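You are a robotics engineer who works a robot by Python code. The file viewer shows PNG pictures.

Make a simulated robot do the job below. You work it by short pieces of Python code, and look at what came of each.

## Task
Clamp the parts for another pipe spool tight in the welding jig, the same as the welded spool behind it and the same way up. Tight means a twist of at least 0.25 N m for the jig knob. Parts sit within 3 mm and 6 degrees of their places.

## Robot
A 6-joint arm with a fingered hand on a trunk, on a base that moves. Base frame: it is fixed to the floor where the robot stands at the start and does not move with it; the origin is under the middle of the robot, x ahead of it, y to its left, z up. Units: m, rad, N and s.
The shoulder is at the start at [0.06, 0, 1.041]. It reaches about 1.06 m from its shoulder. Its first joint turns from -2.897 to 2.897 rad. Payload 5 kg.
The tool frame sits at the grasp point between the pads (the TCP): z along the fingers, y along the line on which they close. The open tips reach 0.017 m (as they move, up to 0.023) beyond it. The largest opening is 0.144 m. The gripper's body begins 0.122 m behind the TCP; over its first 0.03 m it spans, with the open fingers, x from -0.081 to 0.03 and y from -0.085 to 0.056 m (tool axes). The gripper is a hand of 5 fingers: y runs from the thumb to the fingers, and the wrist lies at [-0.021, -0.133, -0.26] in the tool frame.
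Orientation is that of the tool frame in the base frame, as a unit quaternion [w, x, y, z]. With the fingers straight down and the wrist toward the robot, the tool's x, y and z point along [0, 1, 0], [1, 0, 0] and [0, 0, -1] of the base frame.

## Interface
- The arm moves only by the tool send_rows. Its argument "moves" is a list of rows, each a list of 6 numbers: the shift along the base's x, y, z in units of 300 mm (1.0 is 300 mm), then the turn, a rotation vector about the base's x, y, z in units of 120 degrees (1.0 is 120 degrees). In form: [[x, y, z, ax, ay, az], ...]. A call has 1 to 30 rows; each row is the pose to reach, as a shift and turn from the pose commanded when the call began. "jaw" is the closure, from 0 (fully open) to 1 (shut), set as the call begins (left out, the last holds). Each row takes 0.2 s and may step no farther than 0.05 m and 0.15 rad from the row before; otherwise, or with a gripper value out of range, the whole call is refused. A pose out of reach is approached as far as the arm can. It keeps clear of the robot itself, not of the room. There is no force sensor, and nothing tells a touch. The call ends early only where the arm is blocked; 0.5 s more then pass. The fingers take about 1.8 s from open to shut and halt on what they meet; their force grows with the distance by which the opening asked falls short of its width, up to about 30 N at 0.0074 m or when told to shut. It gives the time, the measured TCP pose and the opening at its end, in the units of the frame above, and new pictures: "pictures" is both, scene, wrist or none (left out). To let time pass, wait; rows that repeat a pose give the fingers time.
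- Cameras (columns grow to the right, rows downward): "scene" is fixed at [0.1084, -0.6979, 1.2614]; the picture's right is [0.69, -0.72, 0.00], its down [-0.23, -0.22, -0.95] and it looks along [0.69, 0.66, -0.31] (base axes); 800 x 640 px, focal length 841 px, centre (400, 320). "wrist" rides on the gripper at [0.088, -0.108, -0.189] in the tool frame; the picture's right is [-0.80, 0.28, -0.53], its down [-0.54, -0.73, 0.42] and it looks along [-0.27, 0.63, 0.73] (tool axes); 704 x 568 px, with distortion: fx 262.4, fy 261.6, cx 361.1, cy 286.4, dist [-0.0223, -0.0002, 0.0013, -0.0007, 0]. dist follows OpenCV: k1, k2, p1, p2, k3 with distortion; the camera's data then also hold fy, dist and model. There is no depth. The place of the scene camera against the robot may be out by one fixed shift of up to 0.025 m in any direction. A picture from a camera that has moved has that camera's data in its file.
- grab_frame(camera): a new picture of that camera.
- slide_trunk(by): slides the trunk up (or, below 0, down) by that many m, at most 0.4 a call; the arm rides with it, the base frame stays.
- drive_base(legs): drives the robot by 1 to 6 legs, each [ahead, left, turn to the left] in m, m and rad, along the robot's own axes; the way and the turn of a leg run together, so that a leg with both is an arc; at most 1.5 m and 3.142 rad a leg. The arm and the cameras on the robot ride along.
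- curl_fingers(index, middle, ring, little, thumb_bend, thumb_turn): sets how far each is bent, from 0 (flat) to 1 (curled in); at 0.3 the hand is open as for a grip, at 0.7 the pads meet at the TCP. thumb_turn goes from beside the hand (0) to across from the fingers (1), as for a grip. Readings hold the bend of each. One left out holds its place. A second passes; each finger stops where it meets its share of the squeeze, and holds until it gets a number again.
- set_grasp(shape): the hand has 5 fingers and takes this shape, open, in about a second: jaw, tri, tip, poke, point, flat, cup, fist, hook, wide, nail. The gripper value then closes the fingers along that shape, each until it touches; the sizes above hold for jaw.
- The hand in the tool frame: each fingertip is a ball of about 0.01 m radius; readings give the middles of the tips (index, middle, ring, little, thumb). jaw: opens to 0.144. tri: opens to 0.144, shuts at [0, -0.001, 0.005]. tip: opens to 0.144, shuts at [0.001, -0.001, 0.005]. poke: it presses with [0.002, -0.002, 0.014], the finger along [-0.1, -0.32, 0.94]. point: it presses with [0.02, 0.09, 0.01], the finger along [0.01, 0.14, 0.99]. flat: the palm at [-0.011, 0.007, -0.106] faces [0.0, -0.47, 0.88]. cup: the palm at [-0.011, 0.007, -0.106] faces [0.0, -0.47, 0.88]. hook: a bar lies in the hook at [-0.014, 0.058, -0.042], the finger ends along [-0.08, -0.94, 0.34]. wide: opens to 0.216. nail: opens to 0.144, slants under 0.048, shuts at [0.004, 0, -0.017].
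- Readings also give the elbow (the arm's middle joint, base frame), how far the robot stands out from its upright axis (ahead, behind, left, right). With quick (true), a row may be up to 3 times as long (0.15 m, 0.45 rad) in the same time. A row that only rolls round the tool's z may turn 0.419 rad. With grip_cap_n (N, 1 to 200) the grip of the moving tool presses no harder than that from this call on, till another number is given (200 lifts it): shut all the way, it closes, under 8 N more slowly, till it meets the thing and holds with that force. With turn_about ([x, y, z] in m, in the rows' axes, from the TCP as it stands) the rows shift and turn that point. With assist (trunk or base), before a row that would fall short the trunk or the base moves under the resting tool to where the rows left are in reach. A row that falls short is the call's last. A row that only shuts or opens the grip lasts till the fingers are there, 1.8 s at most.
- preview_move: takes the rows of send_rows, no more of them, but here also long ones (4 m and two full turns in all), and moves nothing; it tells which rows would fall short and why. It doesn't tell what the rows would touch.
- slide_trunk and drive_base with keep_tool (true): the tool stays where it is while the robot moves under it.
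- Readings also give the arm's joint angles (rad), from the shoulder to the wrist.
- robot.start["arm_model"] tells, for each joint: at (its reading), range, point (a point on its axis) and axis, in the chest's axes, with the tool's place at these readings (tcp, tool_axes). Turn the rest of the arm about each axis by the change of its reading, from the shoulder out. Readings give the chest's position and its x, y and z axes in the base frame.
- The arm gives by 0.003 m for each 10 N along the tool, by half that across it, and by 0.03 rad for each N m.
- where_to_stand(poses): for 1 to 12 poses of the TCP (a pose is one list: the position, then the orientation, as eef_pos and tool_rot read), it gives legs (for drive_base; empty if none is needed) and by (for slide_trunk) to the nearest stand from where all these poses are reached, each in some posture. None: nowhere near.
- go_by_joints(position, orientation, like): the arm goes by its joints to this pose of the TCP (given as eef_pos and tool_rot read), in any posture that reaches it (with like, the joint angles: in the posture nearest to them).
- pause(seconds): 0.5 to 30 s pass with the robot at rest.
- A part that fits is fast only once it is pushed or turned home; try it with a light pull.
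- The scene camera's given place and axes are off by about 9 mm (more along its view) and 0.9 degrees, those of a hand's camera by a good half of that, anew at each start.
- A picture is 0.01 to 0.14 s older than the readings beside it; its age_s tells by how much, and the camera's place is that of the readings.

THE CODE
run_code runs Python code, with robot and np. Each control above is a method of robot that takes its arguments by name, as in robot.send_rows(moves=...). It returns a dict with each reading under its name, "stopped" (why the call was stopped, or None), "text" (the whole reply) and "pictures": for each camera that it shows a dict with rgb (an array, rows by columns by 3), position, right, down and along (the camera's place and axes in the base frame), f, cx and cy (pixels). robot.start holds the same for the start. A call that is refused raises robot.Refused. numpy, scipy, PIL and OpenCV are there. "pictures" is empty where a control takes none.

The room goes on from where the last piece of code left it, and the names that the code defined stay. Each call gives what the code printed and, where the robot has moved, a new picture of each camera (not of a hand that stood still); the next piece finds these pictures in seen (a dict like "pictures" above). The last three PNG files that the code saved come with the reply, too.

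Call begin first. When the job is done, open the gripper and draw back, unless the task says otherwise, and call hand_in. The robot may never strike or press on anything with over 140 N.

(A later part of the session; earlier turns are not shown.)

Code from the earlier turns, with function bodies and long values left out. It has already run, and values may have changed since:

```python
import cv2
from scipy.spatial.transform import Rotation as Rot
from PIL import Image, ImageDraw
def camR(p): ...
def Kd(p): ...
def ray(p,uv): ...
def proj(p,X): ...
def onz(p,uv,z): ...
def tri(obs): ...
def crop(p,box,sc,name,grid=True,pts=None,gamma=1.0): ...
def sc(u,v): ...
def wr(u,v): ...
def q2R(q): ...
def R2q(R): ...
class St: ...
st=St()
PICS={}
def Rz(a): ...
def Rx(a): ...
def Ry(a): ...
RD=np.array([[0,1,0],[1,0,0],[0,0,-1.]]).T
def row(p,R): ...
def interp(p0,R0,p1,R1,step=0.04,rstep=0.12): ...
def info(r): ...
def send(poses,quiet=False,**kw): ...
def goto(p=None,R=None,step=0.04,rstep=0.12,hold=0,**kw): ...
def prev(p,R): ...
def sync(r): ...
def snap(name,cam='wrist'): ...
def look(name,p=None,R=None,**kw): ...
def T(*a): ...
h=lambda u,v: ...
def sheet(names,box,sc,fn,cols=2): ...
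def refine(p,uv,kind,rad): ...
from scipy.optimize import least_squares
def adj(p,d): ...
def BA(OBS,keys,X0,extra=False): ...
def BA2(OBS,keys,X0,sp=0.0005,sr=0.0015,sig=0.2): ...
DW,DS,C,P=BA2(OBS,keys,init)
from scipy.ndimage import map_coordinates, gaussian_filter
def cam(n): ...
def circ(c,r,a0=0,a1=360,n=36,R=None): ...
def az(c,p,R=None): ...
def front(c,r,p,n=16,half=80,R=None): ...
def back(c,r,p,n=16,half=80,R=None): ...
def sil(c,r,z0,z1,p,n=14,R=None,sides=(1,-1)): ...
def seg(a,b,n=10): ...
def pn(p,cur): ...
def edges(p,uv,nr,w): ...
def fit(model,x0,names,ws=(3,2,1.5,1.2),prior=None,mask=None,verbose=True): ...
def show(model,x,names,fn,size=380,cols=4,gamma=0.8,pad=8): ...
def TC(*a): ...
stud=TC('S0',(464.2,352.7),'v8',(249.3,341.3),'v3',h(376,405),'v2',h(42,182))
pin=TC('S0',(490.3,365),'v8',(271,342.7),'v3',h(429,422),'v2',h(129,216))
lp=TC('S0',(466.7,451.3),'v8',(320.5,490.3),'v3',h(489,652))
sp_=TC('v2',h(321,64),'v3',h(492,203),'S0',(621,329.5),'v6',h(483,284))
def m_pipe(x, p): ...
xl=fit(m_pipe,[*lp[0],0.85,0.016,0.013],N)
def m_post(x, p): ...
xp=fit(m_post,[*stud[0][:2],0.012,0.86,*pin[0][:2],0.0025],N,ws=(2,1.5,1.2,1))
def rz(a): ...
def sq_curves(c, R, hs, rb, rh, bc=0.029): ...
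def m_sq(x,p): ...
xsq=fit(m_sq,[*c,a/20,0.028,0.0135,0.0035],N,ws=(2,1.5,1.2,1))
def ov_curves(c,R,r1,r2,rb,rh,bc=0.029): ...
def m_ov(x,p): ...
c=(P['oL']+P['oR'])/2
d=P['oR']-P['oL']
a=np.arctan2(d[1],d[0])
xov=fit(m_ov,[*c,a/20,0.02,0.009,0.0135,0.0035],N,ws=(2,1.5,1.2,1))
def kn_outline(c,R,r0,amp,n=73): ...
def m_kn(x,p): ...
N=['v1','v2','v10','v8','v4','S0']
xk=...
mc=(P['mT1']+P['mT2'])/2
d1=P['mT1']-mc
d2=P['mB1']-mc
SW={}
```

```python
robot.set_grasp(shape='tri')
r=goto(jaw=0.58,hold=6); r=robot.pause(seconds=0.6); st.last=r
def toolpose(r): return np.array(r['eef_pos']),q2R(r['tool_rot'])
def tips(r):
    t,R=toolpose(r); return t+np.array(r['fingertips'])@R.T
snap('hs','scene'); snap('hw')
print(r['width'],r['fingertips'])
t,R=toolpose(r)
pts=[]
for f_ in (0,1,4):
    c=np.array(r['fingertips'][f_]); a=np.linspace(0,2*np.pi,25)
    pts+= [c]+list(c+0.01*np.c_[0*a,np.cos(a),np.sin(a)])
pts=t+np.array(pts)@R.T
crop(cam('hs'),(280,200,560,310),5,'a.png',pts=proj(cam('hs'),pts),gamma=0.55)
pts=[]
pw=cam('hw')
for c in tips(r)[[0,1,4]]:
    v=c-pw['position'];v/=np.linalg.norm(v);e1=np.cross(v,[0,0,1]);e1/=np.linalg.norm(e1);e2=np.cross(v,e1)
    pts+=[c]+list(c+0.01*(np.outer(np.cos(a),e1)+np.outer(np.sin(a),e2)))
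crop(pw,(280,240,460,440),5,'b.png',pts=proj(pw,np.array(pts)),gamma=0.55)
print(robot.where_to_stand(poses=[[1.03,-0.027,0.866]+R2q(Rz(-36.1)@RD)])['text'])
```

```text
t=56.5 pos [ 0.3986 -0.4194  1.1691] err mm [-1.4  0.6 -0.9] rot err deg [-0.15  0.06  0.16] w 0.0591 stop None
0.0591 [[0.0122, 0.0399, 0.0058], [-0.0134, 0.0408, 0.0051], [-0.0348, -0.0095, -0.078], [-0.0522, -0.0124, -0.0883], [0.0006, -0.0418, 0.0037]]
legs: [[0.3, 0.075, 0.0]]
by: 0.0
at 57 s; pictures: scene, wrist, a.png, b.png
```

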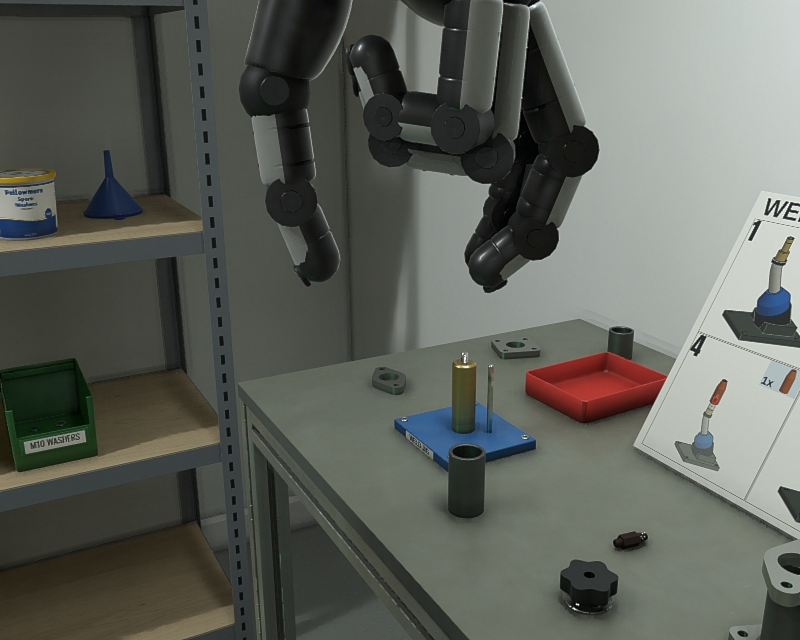

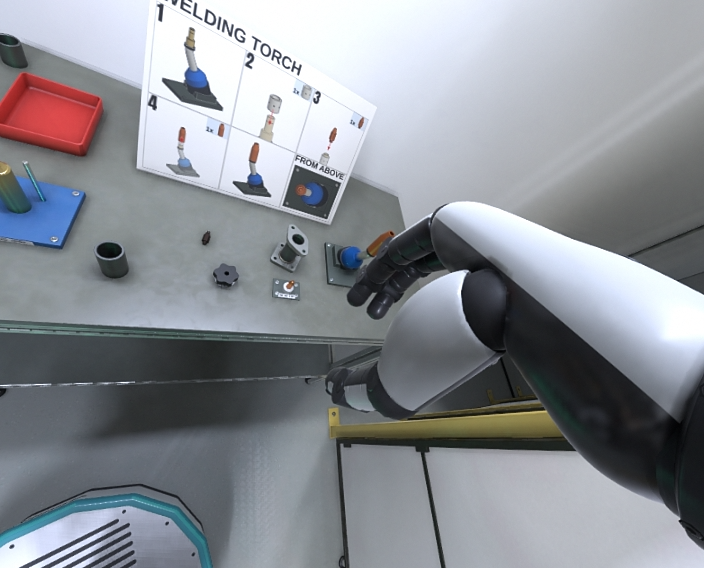

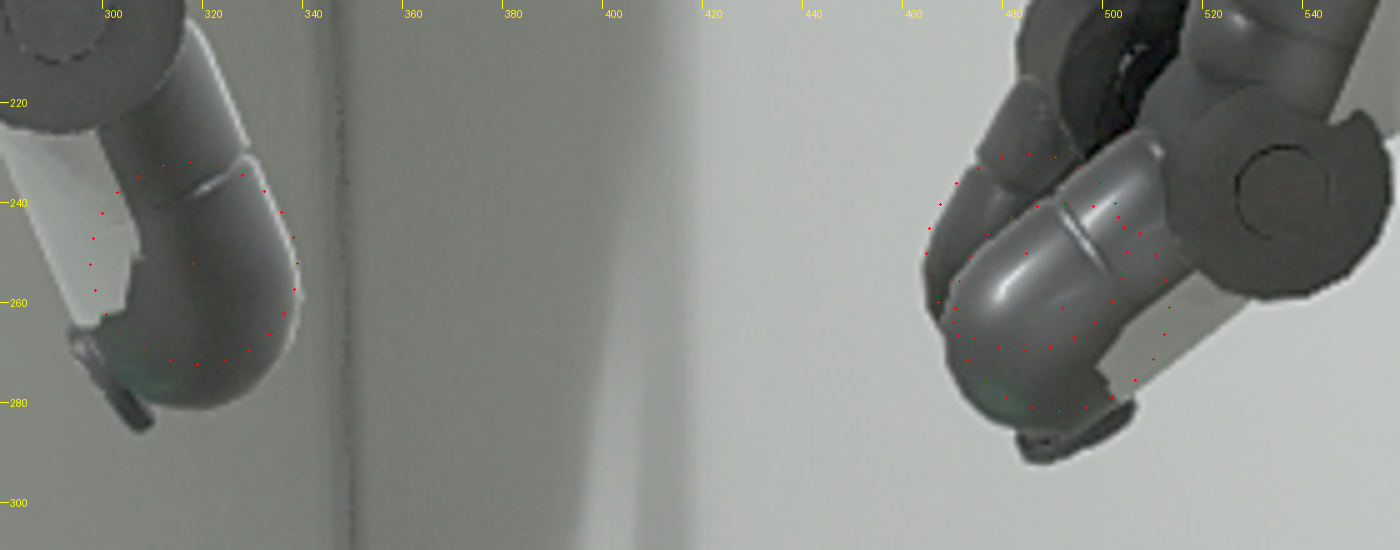

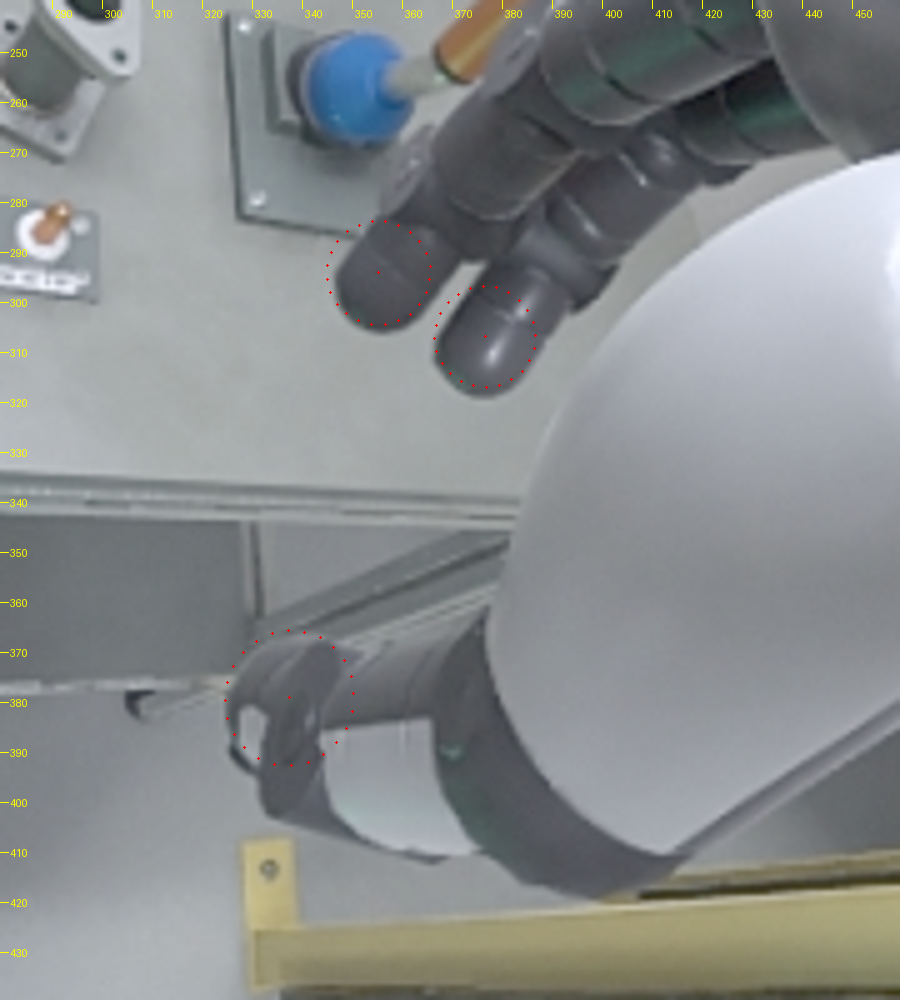

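```python
ZT=0.8487
e1=onz(cam('v6'),h(178,1050),ZT); e2=onz(cam('v2'),h(986,1071),ZT); e3=onz(cam('v6'),h(250,207),ZT)
print(e1,e2,e3)
d=(e2-e1)[:2];d/=np.linalg.norm(d);n=np.array([-d[1],d[0]]);print(n,n@e1[:2])
goto([0.42,-0.25,1.15],Rz(-30)@RD)
r=robot.drive_base(legs=[[0.19,0.02,0.0]]); print(r['text']); sync(r)
print({k:v for k,v in r['pictures']['scene'].items() if k!='rgb'})
```

```text
[0.6889 0.1632 0.8487] [ 0.3406 -0.9016  0.8487] [ 1.2214 -0.009   0.8487]
[ 0.9505 -0.3108] 0.6039936052116249
t=58.6 pos [ 0.4207 -0.2474  1.1514] err mm [0.7 2.6 1.4] rot err deg [-0.47  0.13  0.16] w 0.0591 stop None
time_s: 60.4
eef_pos: [0.6109, -0.2269, 1.1523]
tool_rot: [0.0, 0.865, 0.501, -0.001]
width: 0.0591
shape: tri
bend: [0.53, 0.53, 0.95, 0.96, 0.53, 1.0]
fingertips: [[0.0122, 0.0399, 0.0058], [-0.0134, 0.0408, 0.0051], [-0.0348, -0.0095, -0.078], [-0.0522, -0.0124, -0.0883], [0.0006, -0.0418, 0.0037]]
joint angles: [0.703, -0.403, 0.0, 1.993, -0.154, 1.075, -0.518]
elbow: [0.1723, 0.0837, 1.3816]
trunk travel left (down, up): [-0.45, 0.14]
robot x, y, heading: [0.1884, 0.0173, 0.006]
stands out: [0.5, 0.319, 0.319, 0.34]
chest position: [0.1904, 0.0194, 1.0402]
chest axes: [[1.0, 0.0001, -0.0002], [-0.0001, 1.0, 0.0], [0.0002, 0.0, 1.0]]
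{'position': array([ 0.1084, -0.6979,  1.2614]), 'right': array([ 0.6901, -0.7238,  0.    ]), 'down': array([-0.2278, -0.2172, -0.9492]), 'along': array([ 0.687 ,  0.655 , -0.3148]), 'f': 840.7, 'cx': 400.0, 'cy': 320.0, 'age_s': 0.043}
at 60 s; pictures: scene, wrist
```

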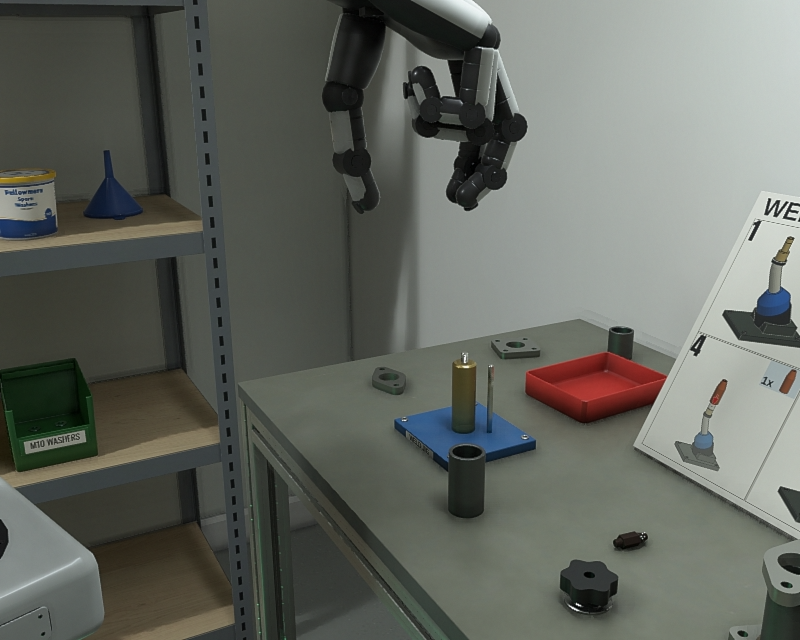

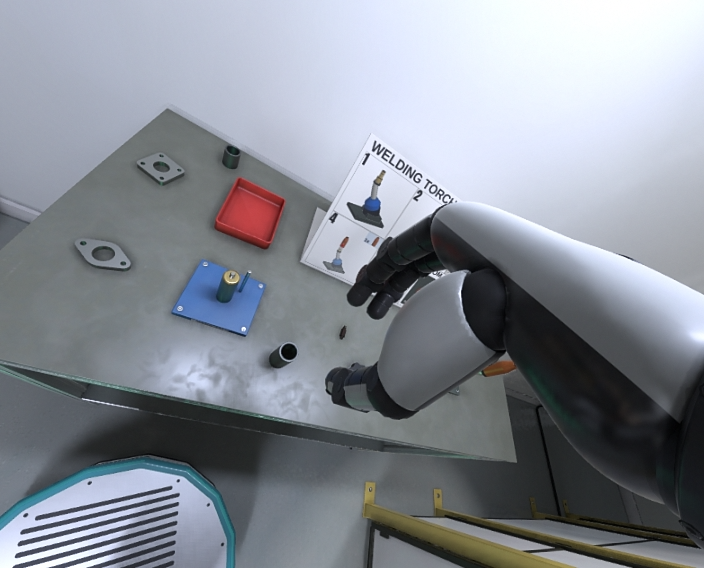

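```python
st.p=np.array([0.610,-0.230,1.15]); st.R=Rz(-30)@RD
POST=xp[:2].copy(); PIN=xp[4:6].copy(); ZJ=xp[3]
SQ=np.array(xsq[:3]); SQA=np.degrees(xsq[3]*20); OV=np.array(xov[:3]); OVA=np.degrees(xov[3]*20)
# hand-eye (corrected) in tool frame: average over views
l=[];lr=[]
for n in ['v%d'%i for i in range(1,11)]:
    t,R=toolpose(PICS[n]['read']); q=adj(PICS[n],DW); l.append(R.T@(q['position']-t)); lr.append(R.T@camR(q))
HP=np.mean(l,0); HR=Rot.from_matrix(np.array(lr)).mean().as_matrix(); print(HP,np.std(l,0))
def tool_from_cam(p):
    R=camR(p)@HR.T; return p['position']-R@HP,R
def Tool(psi): return Rz(psi)@RD
psi=SQA+45; Rg=Tool(psi)
pg=np.r_[SQ[:2],0]-Rg@[0.005,-0.0005,0]
prev(pg+[0,0,0.865],Rg)
goto([0.80,-0.10,1.06],Rg,jaw=0.47)
p=look('q1',pg+[0,0,0.93],Rg); snap('q1s','scene'); print(st.last['joint angles'],st.last['width'])
pc=cam('q1')
allp=np.concatenate(m_sq(xsq,pc)+m_ov(xov,pc))
crop(pc,(0,150,500,568),2.5,'a.png',pts=proj(pc,allp))
```

```text
[ 0.0819 -0.1129 -0.1871] [0.0014 0.001  0.0007]
every row is in reach
fingertips at the last pose, as now bent (base frame): [[1.068, -0.043, 0.861], [1.053, -0.064, 0.862], [1.0, -0.052, 0.945], [0.989, -0.064, 0.955], [0.995, -0.005, 0.863]]
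t=62.9 pos [ 0.7998 -0.0962  1.0613] err mm [-0.2  3.8  1.3] rot err deg [-0.15  0.05  0.1 ] w 0.0734 stop None
t=65.5 pos [ 1.0271 -0.0314  0.931 ] err mm [-0.6 -0.   1. ] rot err deg [-0.05  0.1   0.1 ] w 0.0734 stop None
[-0.016, 0.691, 0.0, 1.21, -0.784, 0.902, 0.71] 0.0734
at 65 s; pictures: scene, wrist, a.png
```

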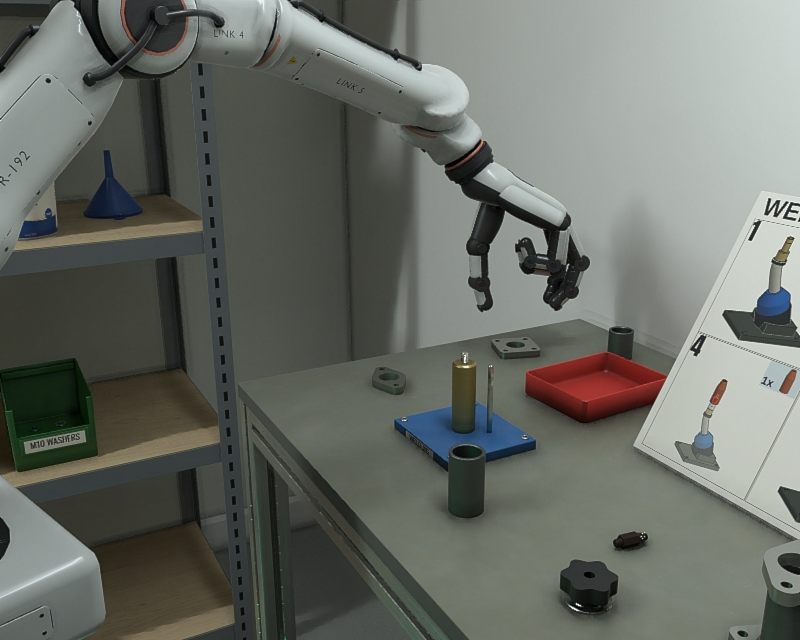

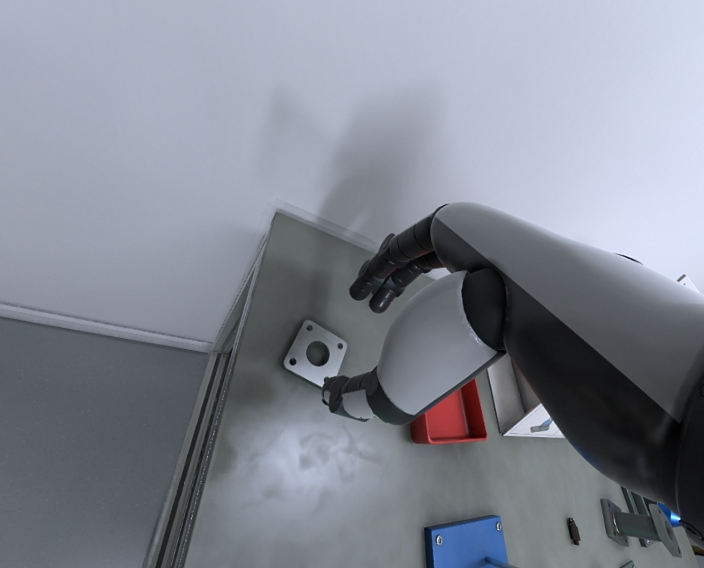

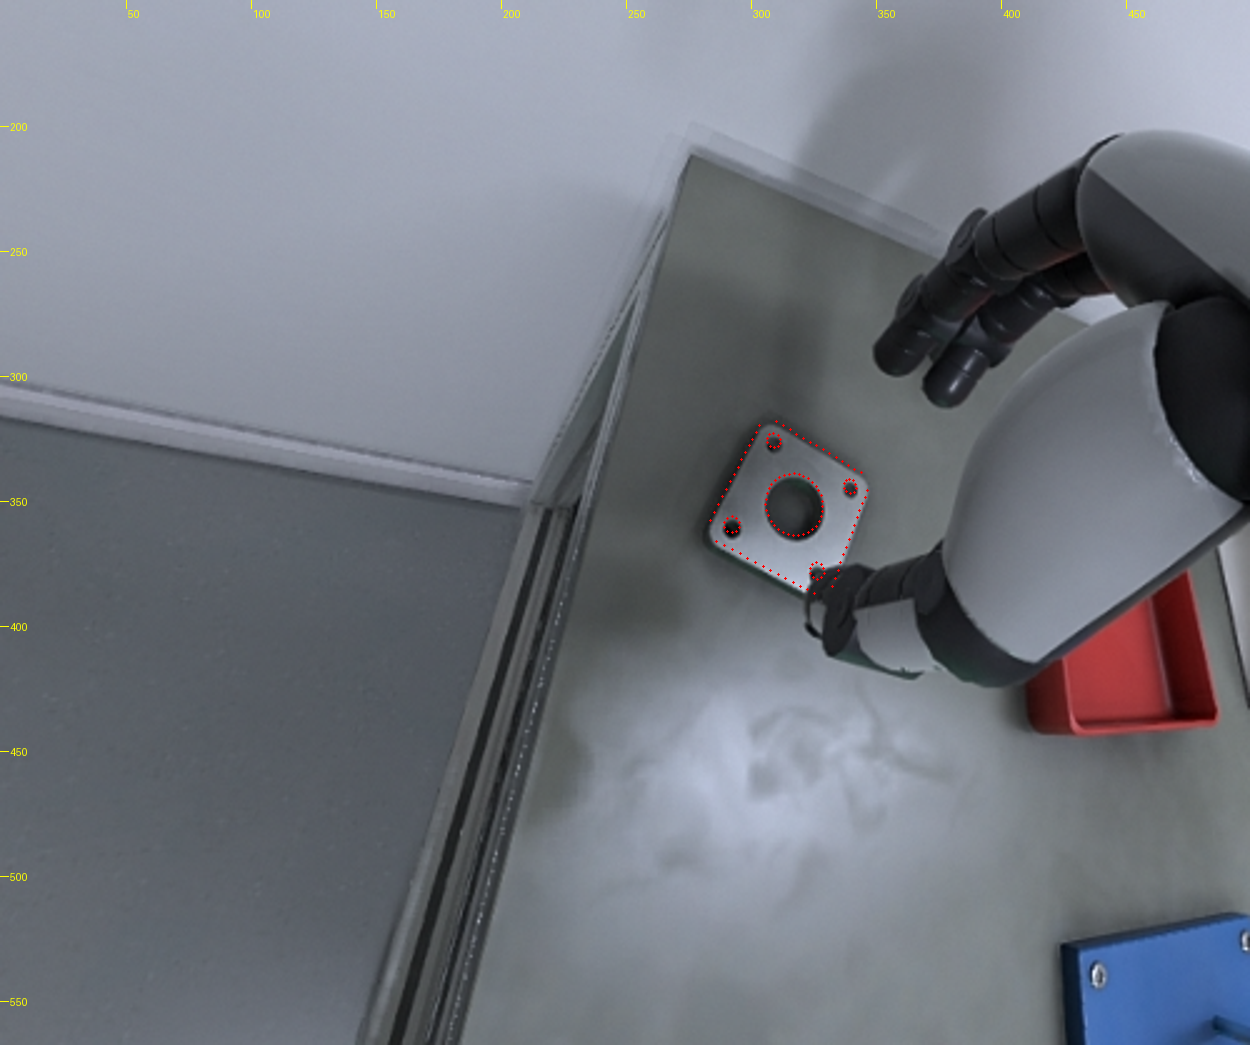

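```python
HP=np.array([0.0827,-0.113,-0.1867])
def snap(name,cam_='wrist'):
    r=robot.grab_frame(camera=cam_); p=r['pictures'][cam_]; p['read']=st.last; p['cmd']=(st.p.copy(),st.R.copy()); PICS[name]=p; C.pop(name,None); return p
def both(name,wait=0.6):
    if wait: st.last=robot.pause(seconds=wait)
    snap(name); snap(name+'s','scene')
    t,R=tool_from_cam(cam(name)); r=st.last
    print(name,'cmd',st.p,'cam-cmd mm',((t-st.p)*1000).round(1),np.degrees(Rot.from_matrix(R@st.R.T).as_rotvec()).round(2),'eef-cmd',((np.array(r['eef_pos'])-st.p)*1000).round(1),'w',r['width'],'tips',(np.array(r['fingertips'])[[0,1,4]]*1000).round(1).tolist())
    return t,R
def handmask(p,uv):
    # false where the wrist picture shows the hand (rough outline, tri grip)
    if p['f']>500: return np.ones(len(uv))
    poly=np.array(HM,np.float32)
    return np.array([cv2.pointPolygonTest(poly,(float(u),float(v)),True)<-2 for u,v in uv])*1.0
HM=[(322,372),(372,366),(378,345),(390,320),(366,315),(345,300),(362,262),(440,200),(704,300),(704,568),(400,430),(325,412)]
SQD=(0.0292,0.0132,0.0033)
def m_sq4(x,p): return sq_curves(np.array(x[:3]),rz(x[3]*20),*SQD)
x=fit(m_sq4,xsq[:4],['q1'],mask=handmask); print(x-xsq[:4])
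goto(pg+[0,0,0.876],step=0.02,quiet=True)
t,R=both('q2')
x=fit(m_sq4,xsq[:4],['q2'],mask=handmask); print(x-xsq[:4],'in tool',R.T@(x[:3]-t))
crop(cam('q2'),(280,250,440,430),6,'a.png',pts=proj(cam('q2'),np.concatenate(m_sq4(x,None))),gamma=0.7)
crop(cam('q2s'),(465,300,585,375),10,'b.png',pts=proj(cam('q2s'),np.r_[tips(st.last)[[0,1,4]],np.c_[tips(st.last)[[0,1,4],:2],[ZT]*3]]),gamma=0.6)
```

```text
fit [ 1.0283 -0.0267  0.8584 -0.0708] med|r| 0.08 n 117
[-0.0019  0.0003  0.     -0.0001]
q2 cmd [ 1.0277 -0.0314  0.876 ] cam-cmd mm [-0.  -0.5 -0.8] [-0.24  0.1   0.16] eef-cmd [ 1.4 -0.7 -0.5] w 0.0734 tips [[11.2, 48.6, 6.6], [-13.1, 47.4, 6.0], [-0.2, -50.2, 4.0]]
fit [ 1.0275 -0.0271  0.8578 -0.0707] med|r| 0.09 n 114
[-0.0027 -0.0001 -0.0006  0.    ] in tool [ 0.0038 -0.0029  0.0174]
at 67 s; pictures: scene, wrist, a.png, b.png
```

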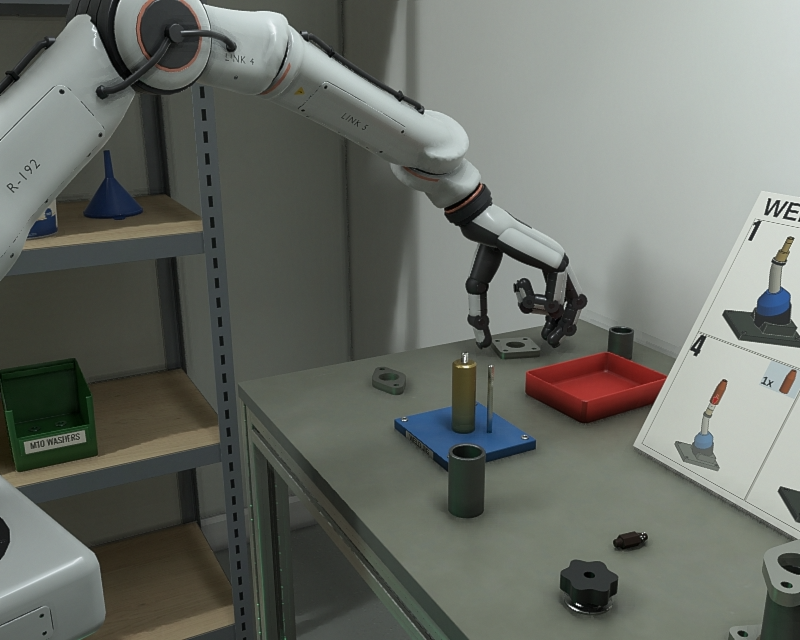

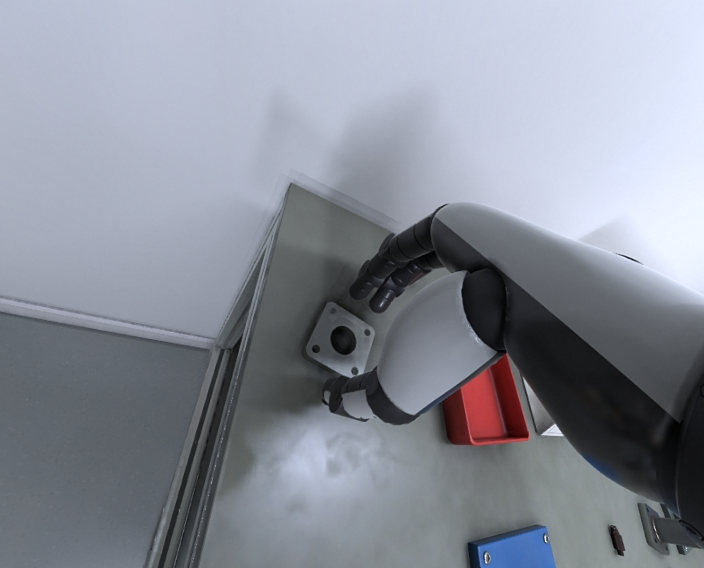

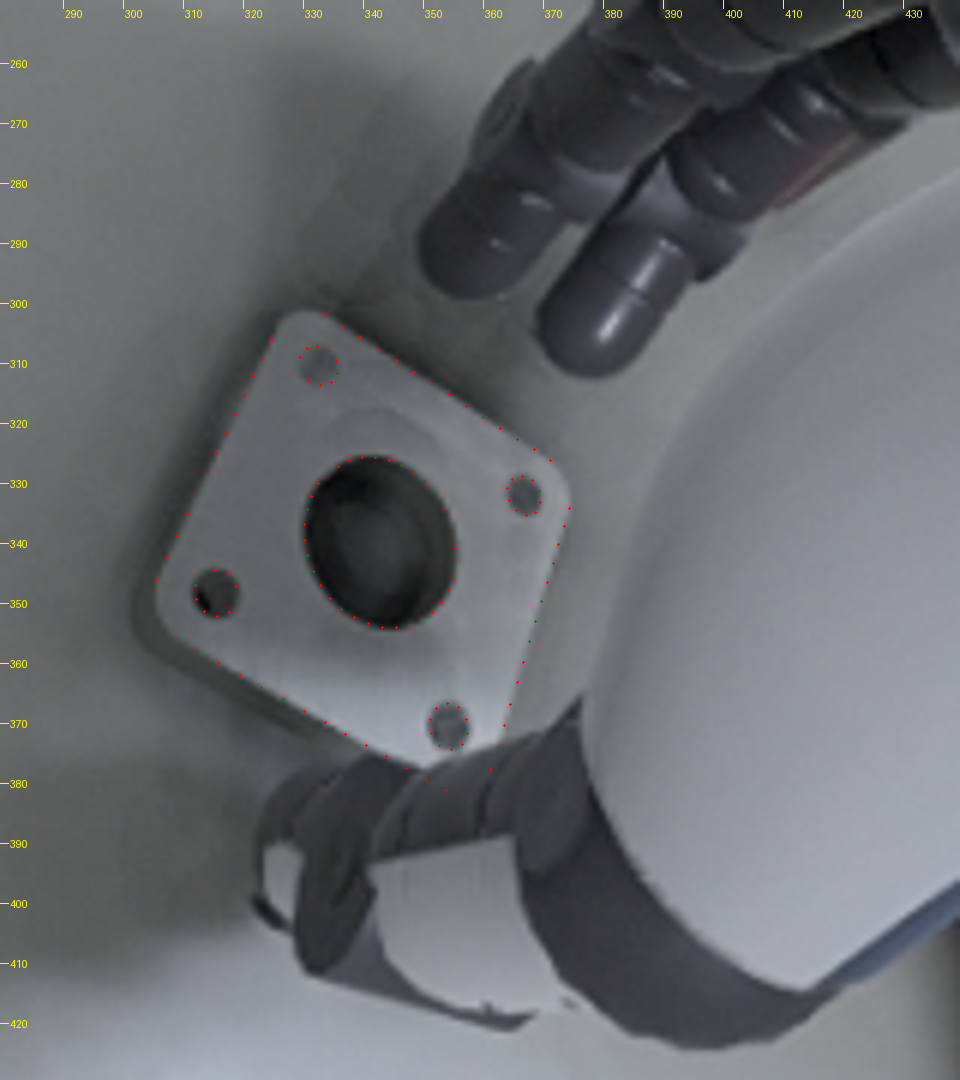

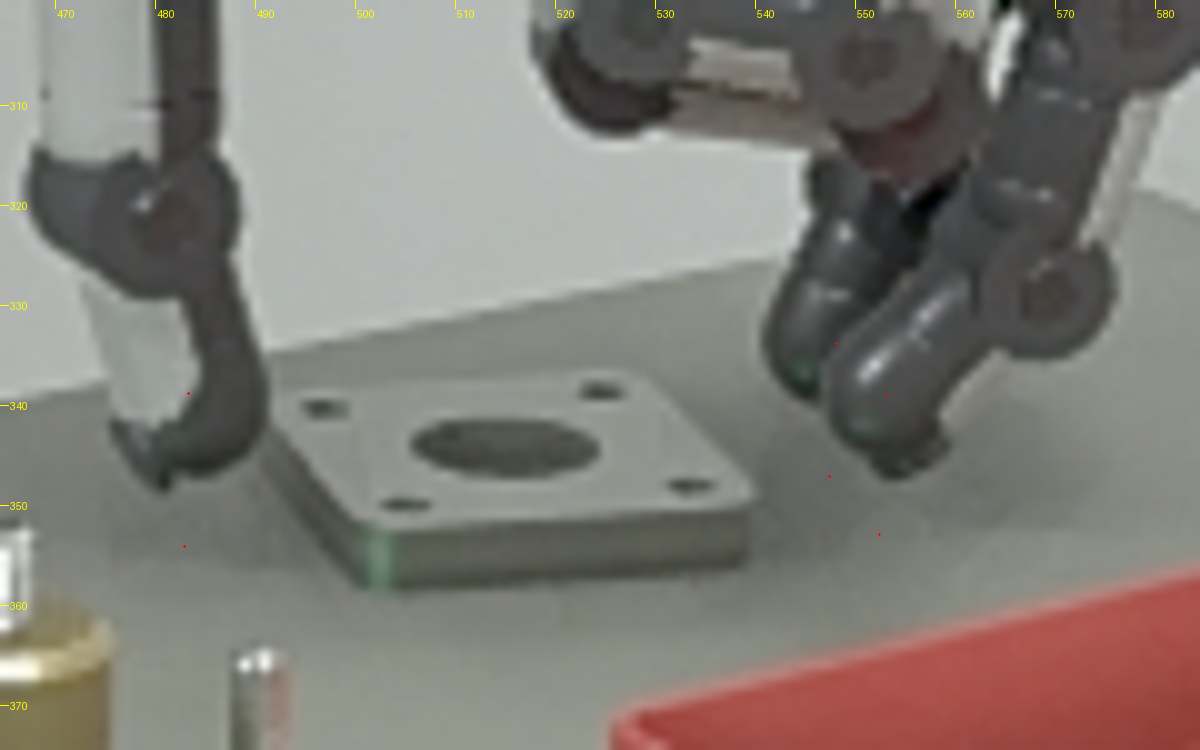

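```python
p1=st.p+st.R@[-0.001,-0.0022,0]
goto(p1,jaw=0.53,quiet=True)
goto(p1+[0,0,-0.009],step=0.003,quiet=True)
t,R=both('q3')
x=fit(m_sq4,xsq[:4]+[-0.002,0,0,0],['q3'],mask=handmask); print('in tool',R.T@(x[:3]-t))
crop(cam('q3s'),(465,300,585,375),10,'b.png',gamma=0.6)
```

```text
q3 cmd [ 1.0253 -0.0309  0.867 ] cam-cmd mm [1.3 0.9 1.7] [-0.18  0.08  0.1 ] eef-cmd [1.2 2.7 3.6] w 0.0685 tips [[12.0, 44.4, 6.8], [-12.5, 43.2, 4.8], [-0.2, -45.5, 4.4]]
fit [ 1.0286 -0.0278  0.8576 -0.0707] med|r| 0.09 n 114
in tool [0.003  0.0004 0.0111]
at 69 s; pictures: scene, wrist, b.png
```

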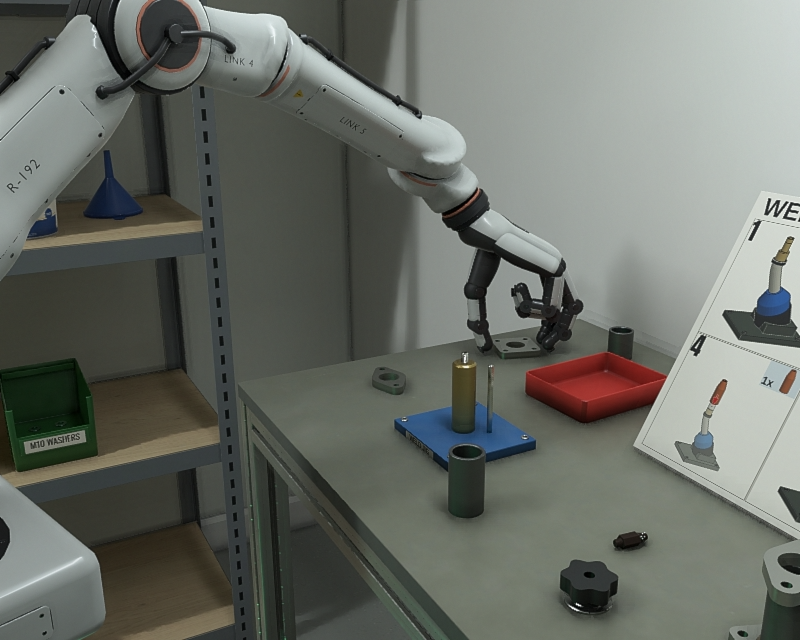

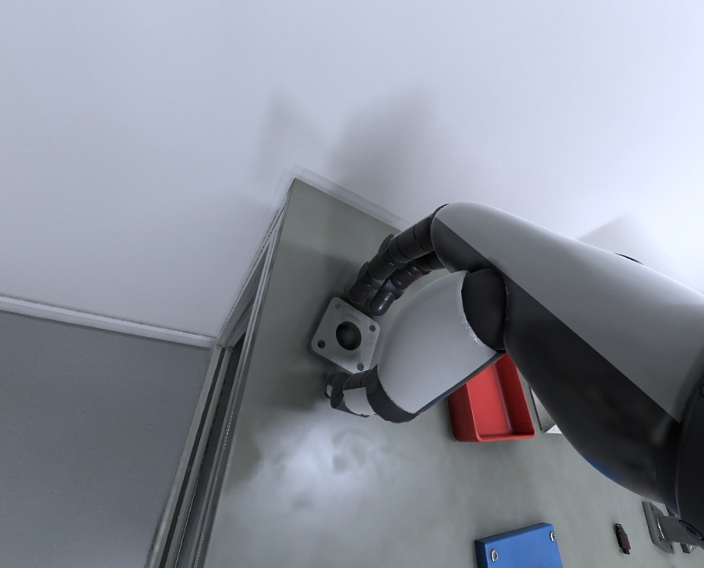

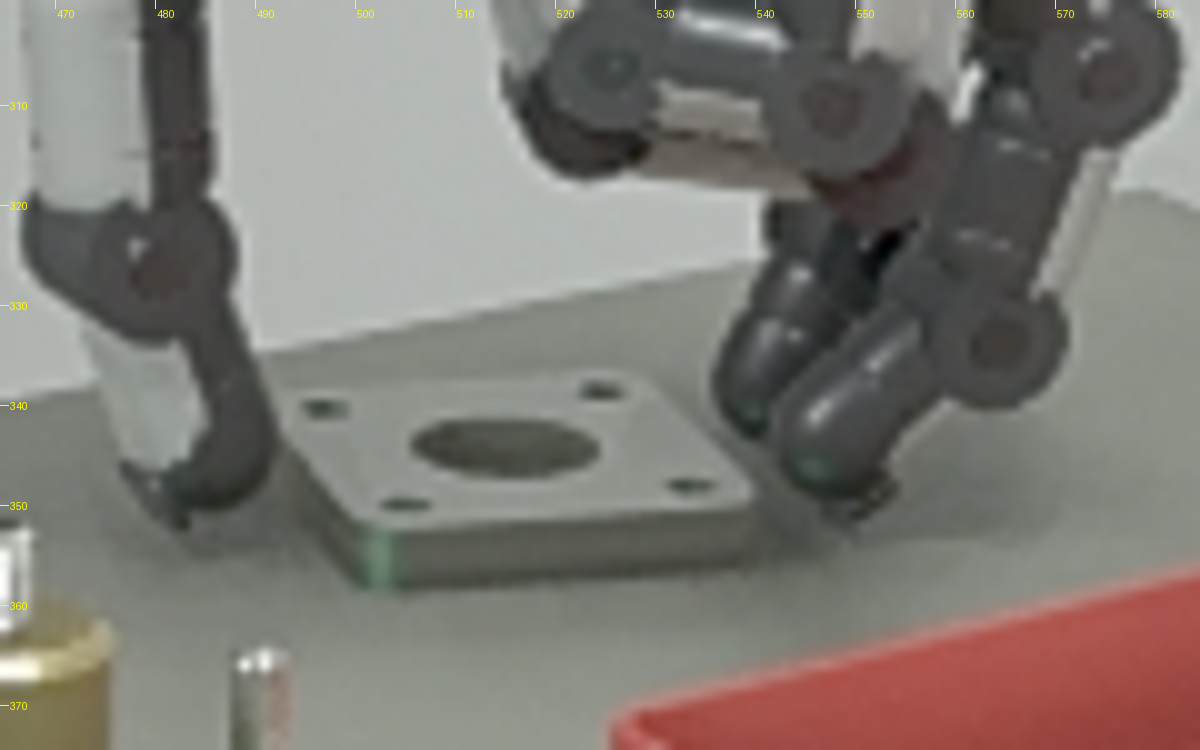

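```python
goto(st.p+[0,0,-0.0025],step=0.003,quiet=True)
t,R=both('q4')
x=fit(m_sq4,xsq[:4]+[-0.002,0,0,0],['q4'],mask=handmask); print('in tool',R.T@(x[:3]-t))
crop(cam('q4s'),(465,300,585,375),10,'b.png',gamma=0.6)
```

```text
q4 cmd [ 1.0253 -0.0309  0.8645] cam-cmd mm [1.4 0.1 3.2] [-0.19  0.06  0.1 ] eef-cmd [1.3 1.4 3.1] w 0.068 tips [[11.7, 44.2, 4.7], [-12.5, 43.2, 4.8], [-0.2, -45.5, 4.4]]
fit [ 1.0281 -0.028   0.8597 -0.0707] med|r| 0.08 n 103
in tool [ 0.003  -0.0005  0.008 ]
at 70 s; pictures: scene, wrist, b.png
```

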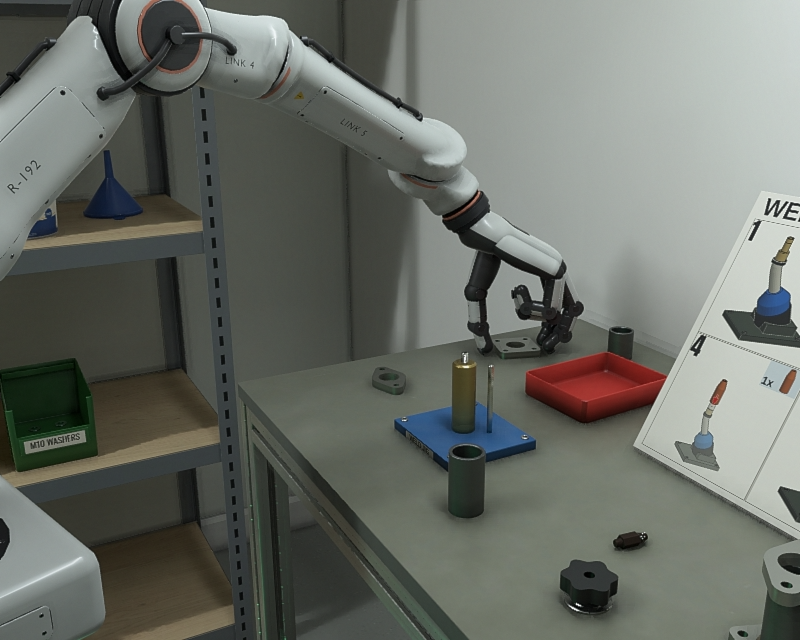

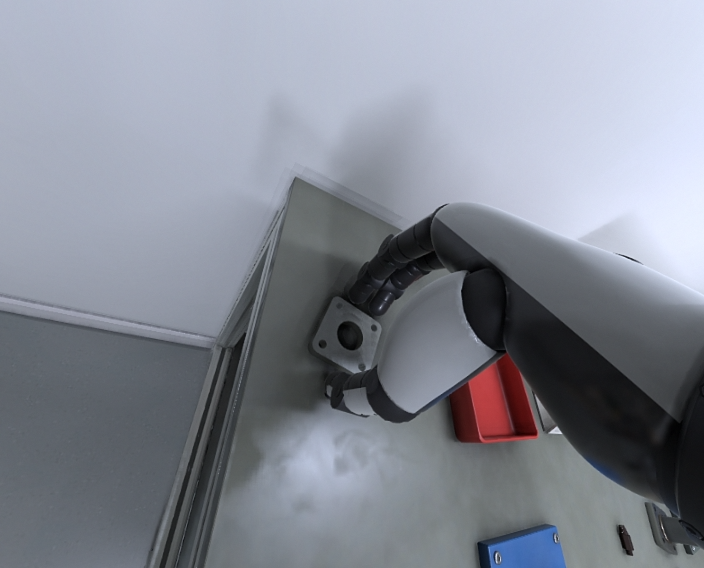

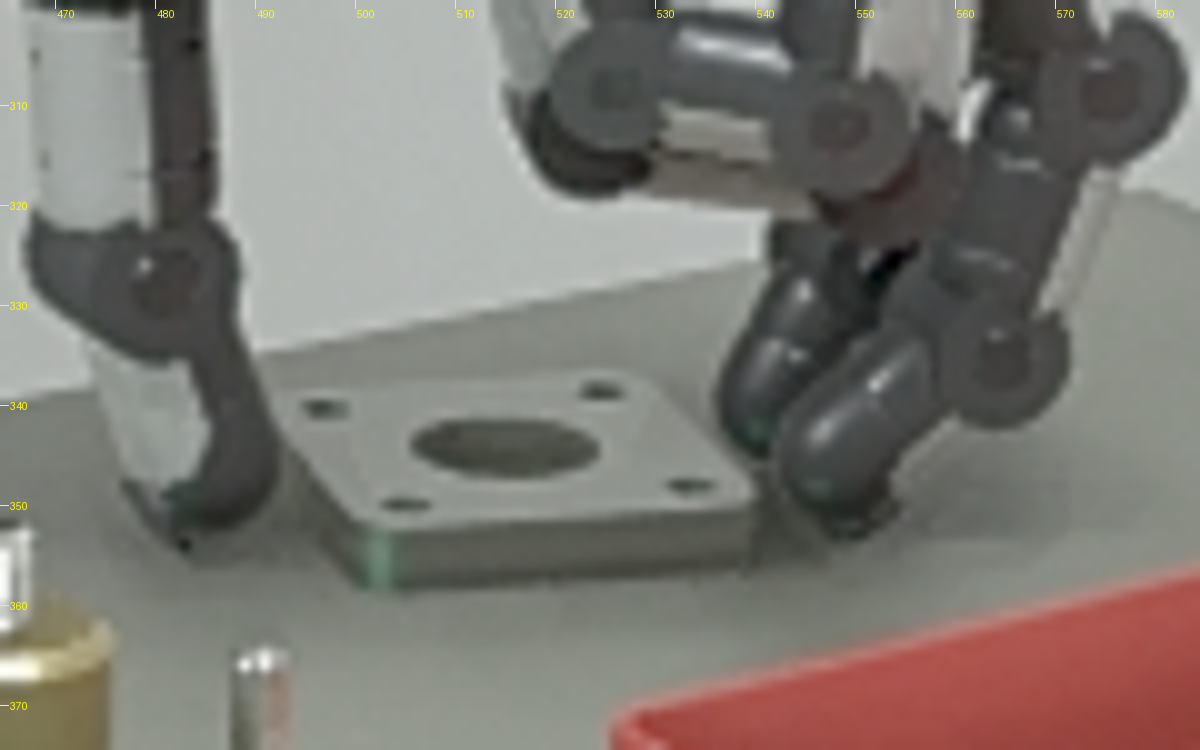

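```python
goto(st.p+[0,0,-0.0005],quiet=True)
r=goto(jaw=1.0,grip_cap_n=16,hold=4)
t,R=both('q5')
x=fit(m_sq4,x,['q5'],mask=handmask); print('in tool',R.T@(x[:3]-t))
crop(cam('q5s'),(465,300,585,375),10,'a.png',gamma=0.6)
goto(st.p+[0,0,0.012],step=0.003,quiet=True)
t,R=both('q6')
def m_sq6(x,p): return sq_curves(np.array(x[:3]),Rot.from_rotvec([x[4]*20,x[5]*20,0]).as_matrix()@rz(x[3]*20),*SQD)
x6=fit(m_sq6,np.r_[x+[0,0,0.01,0],0,0],['q6'],mask=handmask); print('in tool',R.T@(x6[:3]-t),np.degrees(x6[3:]*20))
crop(cam('q6s'),(465,300,585,375),10,'b.png',gamma=0.6)
crop(cam('q6'),(280,250,440,430),6,'c.png',pts=proj(cam('q6'),np.concatenate(m_sq6(x6,None))),gamma=0.7)
```

```text
t=73.0 pos [ 1.0269 -0.0297  0.8678] err mm [1.6 1.2 3.8] rot err deg [0.  0.  0.1] w 0.053 stop None
q5 cmd [ 1.0253 -0.0309  0.864 ] cam-cmd mm [0.8 0.  3.8] [-0.22  0.09  0.09] eef-cmd [1.6 1.2 3.8] w 0.053 tips [[12.2, 35.9, 4.7], [-11.3, 36.5, 4.5], [-0.4, -37.2, 4.3]]
fit [ 1.0271 -0.0272  0.8595 -0.0708] med|r| 0.09 n 97
in tool [ 0.0035 -0.0013  0.0083]
q6 cmd [ 1.0253 -0.0309  0.876 ] cam-cmd mm [ 1.6  0.4 -0.4] [-0.25  0.1   0.18] eef-cmd [1.7 1.6 0.5] w 0.0412 tips [[11.4, 27.4, 4.6], [-12.0, 31.8, 5.4], [-0.1, -27.3, 3.6]]
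fit [ 1.0302 -0.0358  0.8536 -0.0703 -0.0044 -0.0052] med|r| 0.16 n 50
in tool [-0.0023  0.0058  0.022 ] [-80.5116  -5.0361  -5.9621]
at 75 s; pictures: scene, wrist, a.png, b.png, c.png
```

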